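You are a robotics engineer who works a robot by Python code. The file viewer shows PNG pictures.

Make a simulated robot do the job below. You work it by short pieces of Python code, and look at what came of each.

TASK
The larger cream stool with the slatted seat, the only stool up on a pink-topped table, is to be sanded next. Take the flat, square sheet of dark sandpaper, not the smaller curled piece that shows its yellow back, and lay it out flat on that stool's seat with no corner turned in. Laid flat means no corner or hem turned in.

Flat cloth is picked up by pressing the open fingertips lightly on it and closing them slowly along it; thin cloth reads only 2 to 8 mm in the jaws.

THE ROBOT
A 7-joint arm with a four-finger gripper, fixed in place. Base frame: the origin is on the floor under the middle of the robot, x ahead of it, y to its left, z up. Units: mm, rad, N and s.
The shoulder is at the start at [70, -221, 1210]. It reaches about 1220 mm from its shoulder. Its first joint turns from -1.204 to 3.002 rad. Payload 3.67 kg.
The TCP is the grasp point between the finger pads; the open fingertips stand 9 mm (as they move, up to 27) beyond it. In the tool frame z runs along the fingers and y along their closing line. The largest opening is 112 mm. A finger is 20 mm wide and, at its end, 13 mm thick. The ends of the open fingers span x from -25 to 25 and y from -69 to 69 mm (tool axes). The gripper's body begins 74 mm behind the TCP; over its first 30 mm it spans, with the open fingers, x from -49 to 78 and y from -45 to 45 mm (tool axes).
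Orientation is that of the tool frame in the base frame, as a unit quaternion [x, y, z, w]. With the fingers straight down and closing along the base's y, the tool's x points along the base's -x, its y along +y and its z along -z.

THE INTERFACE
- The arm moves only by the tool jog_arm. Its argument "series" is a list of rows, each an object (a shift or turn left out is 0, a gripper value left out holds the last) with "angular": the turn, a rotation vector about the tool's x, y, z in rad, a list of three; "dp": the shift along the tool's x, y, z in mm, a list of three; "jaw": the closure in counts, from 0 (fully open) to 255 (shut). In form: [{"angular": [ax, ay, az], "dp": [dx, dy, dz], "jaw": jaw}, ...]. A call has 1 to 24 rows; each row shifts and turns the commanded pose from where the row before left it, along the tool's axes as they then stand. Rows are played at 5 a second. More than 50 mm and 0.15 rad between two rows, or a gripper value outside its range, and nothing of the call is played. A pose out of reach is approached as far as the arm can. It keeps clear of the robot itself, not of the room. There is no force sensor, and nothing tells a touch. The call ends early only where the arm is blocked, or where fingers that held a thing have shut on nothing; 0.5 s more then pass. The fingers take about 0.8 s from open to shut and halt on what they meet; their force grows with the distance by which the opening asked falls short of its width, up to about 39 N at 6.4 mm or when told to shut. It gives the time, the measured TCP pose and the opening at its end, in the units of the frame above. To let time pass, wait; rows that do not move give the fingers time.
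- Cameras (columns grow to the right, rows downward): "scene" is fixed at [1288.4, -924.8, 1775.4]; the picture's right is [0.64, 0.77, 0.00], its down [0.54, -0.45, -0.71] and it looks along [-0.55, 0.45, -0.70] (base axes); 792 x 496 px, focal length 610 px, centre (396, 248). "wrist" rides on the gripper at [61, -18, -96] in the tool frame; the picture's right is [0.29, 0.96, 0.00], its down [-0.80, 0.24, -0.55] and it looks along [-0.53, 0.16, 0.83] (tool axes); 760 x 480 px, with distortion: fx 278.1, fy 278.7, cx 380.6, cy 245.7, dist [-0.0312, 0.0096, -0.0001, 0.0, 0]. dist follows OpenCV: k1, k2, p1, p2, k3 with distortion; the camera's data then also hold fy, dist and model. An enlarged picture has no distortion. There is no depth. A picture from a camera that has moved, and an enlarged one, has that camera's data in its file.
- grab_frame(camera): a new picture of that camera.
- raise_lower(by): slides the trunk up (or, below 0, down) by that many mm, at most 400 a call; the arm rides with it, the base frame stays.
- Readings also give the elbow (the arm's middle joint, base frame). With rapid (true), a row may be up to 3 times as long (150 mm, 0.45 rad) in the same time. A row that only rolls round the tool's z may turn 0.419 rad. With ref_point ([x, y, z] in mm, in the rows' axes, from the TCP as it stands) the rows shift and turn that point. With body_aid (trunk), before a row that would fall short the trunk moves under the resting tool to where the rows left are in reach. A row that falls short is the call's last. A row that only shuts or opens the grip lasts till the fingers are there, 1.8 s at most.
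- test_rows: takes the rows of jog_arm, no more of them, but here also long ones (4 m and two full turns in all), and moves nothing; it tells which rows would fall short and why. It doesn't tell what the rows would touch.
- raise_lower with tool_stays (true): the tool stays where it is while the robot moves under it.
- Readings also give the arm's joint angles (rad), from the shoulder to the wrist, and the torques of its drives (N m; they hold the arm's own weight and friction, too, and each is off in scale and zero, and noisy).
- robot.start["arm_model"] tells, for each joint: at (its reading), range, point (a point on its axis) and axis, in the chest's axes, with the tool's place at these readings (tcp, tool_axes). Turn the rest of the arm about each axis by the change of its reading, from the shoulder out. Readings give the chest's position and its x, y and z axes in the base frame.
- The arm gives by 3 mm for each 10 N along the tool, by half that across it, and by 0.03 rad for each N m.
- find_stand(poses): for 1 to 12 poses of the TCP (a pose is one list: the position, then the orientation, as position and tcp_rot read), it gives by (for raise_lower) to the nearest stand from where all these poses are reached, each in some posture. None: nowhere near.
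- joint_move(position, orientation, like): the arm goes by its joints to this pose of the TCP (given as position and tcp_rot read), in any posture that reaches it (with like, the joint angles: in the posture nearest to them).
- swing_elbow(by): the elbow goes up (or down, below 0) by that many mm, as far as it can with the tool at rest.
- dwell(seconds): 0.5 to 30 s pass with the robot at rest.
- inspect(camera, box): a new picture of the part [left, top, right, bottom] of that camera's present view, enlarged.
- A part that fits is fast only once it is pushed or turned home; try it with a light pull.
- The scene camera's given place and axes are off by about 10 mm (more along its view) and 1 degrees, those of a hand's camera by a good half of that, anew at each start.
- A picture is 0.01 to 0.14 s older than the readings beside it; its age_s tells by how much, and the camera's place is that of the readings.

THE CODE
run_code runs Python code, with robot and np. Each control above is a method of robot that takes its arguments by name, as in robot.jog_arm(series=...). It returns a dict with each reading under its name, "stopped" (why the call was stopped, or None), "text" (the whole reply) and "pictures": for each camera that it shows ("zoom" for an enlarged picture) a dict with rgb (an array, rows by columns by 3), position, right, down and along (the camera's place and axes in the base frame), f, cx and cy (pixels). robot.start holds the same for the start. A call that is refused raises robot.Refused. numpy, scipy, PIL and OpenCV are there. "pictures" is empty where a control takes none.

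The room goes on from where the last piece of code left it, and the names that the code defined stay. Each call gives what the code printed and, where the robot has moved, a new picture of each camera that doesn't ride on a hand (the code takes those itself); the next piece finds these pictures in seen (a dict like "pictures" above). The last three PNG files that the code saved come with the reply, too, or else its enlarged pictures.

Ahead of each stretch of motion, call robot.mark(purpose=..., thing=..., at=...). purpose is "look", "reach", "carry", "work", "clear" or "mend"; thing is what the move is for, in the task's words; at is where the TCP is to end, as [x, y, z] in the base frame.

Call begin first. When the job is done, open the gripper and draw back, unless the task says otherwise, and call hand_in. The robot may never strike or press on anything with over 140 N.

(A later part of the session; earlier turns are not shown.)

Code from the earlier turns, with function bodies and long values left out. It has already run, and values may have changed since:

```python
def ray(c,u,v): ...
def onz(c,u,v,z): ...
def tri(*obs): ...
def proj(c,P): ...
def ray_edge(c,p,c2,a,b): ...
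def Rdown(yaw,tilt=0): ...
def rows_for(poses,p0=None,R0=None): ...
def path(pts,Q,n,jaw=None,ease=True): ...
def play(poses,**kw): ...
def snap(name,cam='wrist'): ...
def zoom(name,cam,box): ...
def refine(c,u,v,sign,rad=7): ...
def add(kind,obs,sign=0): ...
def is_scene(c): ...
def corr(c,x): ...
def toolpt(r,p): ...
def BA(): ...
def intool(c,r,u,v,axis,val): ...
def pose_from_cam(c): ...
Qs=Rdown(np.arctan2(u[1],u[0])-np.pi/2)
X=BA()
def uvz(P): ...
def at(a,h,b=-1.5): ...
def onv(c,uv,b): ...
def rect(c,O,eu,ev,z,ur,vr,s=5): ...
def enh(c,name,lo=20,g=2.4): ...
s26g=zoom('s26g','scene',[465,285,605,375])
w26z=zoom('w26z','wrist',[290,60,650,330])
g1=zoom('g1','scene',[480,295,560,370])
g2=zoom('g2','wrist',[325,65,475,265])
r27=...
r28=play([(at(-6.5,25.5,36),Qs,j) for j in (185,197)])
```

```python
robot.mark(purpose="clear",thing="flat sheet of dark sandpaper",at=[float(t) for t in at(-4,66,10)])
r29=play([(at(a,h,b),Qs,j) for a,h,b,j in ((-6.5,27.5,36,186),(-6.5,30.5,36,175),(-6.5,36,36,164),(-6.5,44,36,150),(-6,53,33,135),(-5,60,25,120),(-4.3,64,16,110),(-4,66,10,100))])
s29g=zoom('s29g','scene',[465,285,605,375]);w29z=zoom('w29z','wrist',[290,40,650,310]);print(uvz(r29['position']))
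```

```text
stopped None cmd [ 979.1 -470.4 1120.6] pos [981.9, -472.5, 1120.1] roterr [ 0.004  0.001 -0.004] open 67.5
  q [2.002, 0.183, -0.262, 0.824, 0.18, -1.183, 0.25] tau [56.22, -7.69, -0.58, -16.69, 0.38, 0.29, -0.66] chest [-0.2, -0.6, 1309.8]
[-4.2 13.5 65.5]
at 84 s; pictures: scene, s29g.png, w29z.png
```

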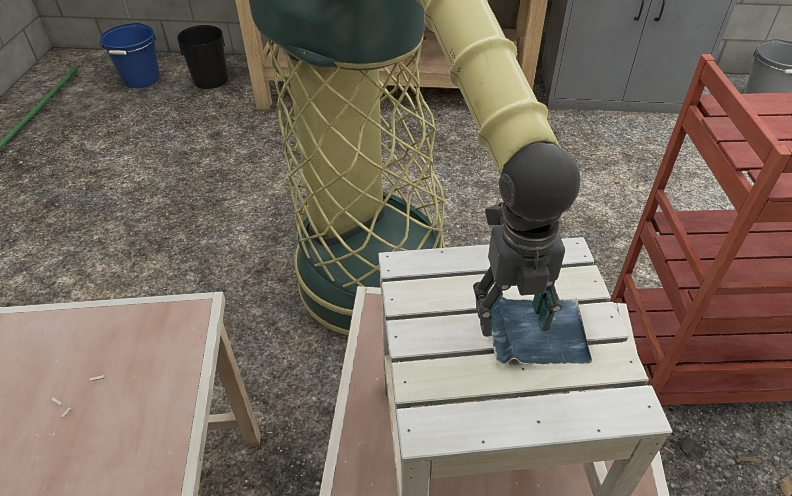

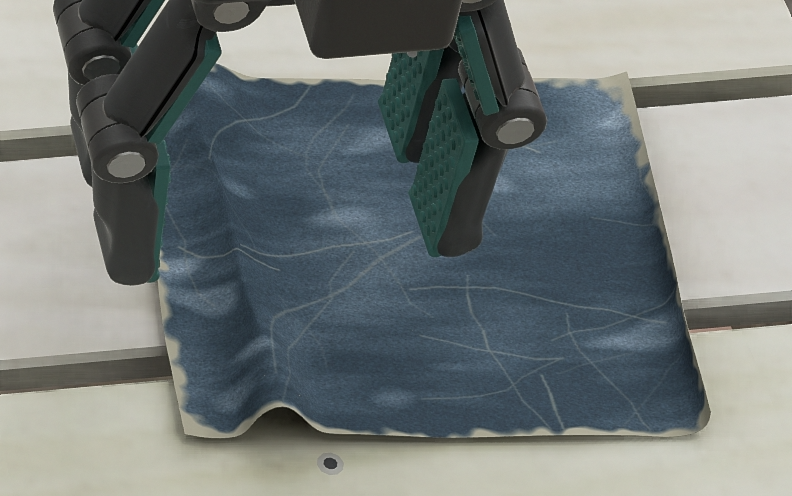

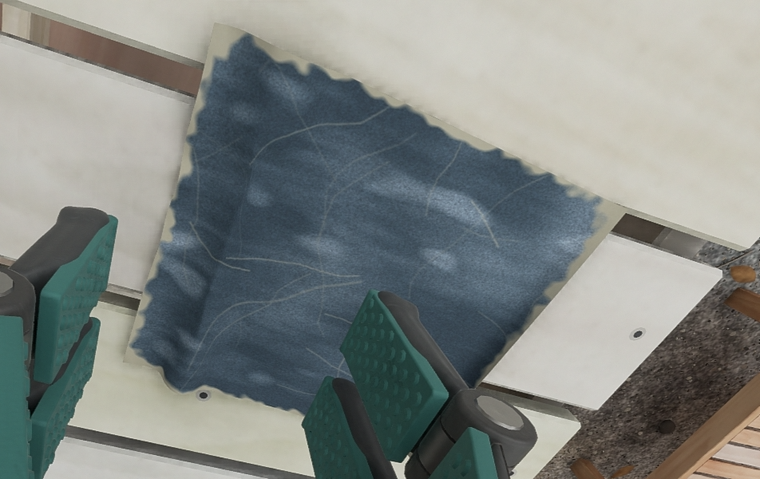

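```python
for n,a,b in (('C',(184,435),(124,360)),('edge s31',(284,404),(182,392)),('scr end',(273,371),(187,371)),('s2 start',(241,246),(227,258)),('s1 start',(180,248),(192,223)),('s1 end',(279,270),(248,270)),('scrD',(209,160),(252,162)),('spot body',(396,398),(258,378)),('edgeD s60',(309,85),(390,106)),('A',(627,72),(624,206)),('spotD',(207,88),(287,80))):
    t=tri((corr(s29g,X),*a),(corr(w29z,X),*b));print(n,uvz(t[0]),t[1])
for z in (1056,1060,1066): print(uvz(onz(corr(w29z,X),215,22,z)))
```

```text
C [-31.7  58.4   2.3] [0.6, 0.6]
edge s31 [-7.4 59.3 13. ] [0.3, 0.3]
scr end [-7.8 49.2 13. ] [0.4, 0.4]
s2 start [-5.   5.   6.4] [0.5, 0.5]
s1 start [-19.1  -1.1  -0.3] [0.5, 0.5]
s1 end [4.5 9.6 0.5] [0.9, 0.9]
scrD [ -6.1 -25.9   4.2] [0.5, 0.5]
spot body [23.4 53.   1.2] [1.6, 1.6]
edgeD s60 [ 28.4 -51.2   0.8] [0.3, 0.3]
A [116.8 -46.2   0. ] [0.7, 0.7]
spotD [ -2.7 -49.    6.4] [1.5, 1.5]
[-26.9 -56.5   1.4]
[-26.9 -56.4   5.4]
[-26.7 -56.3  11.4]
at 84 s; pictures: none, as the robot has not moved
```

```python
robot.mark(purpose="clear",thing="flat sheet of dark sandpaper",at=[860,-380,1290])
r30=play(path([[955,-452,1195],[860,-380,1290]],Qs,10,jaw=0))
s30g=zoom('s30g','scene',[465,285,605,375]);s30h=zoom('s30h','scene',[330,220,720,480]);w30=snap('w30')
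```

```text
stopped None cmd [ 860. -380. 1290.] pos [865.8, -380.4, 1288.0] roterr [ 0.003 -0.003 -0.004] open 109.5
  q [2.435, 0.024, -0.29, 1.326, 0.188, -1.129, 0.274] tau [47.09, -6.93, -1.37, -16.43, 0.41, 0.27, -0.73] chest [0.0, -0.7, 1309.6]
at 87 s; pictures: scene, s30g.png, s30h.png, w30.png
```

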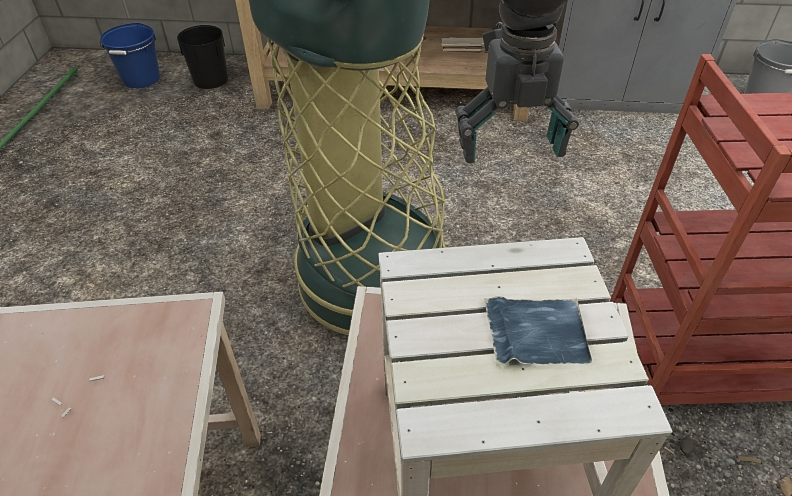

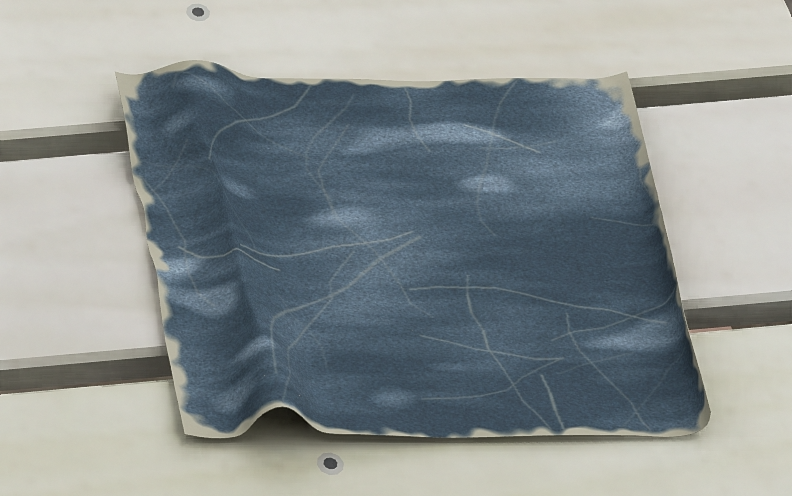

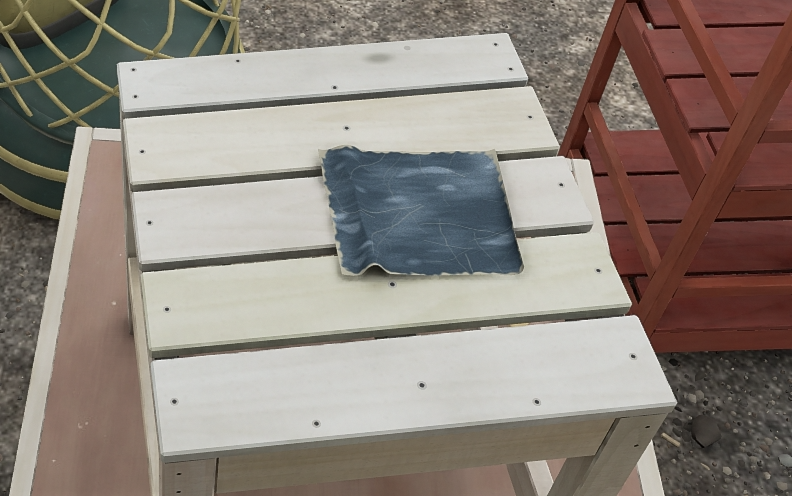

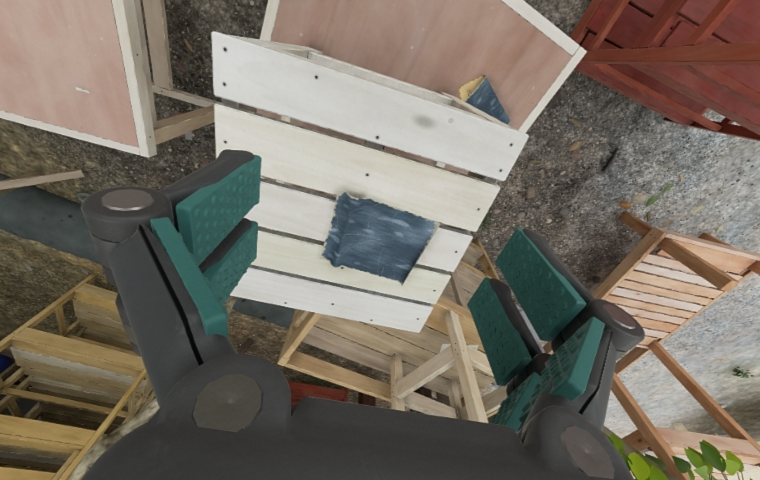

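Request:
hand_in()

```text
Handed in.
```

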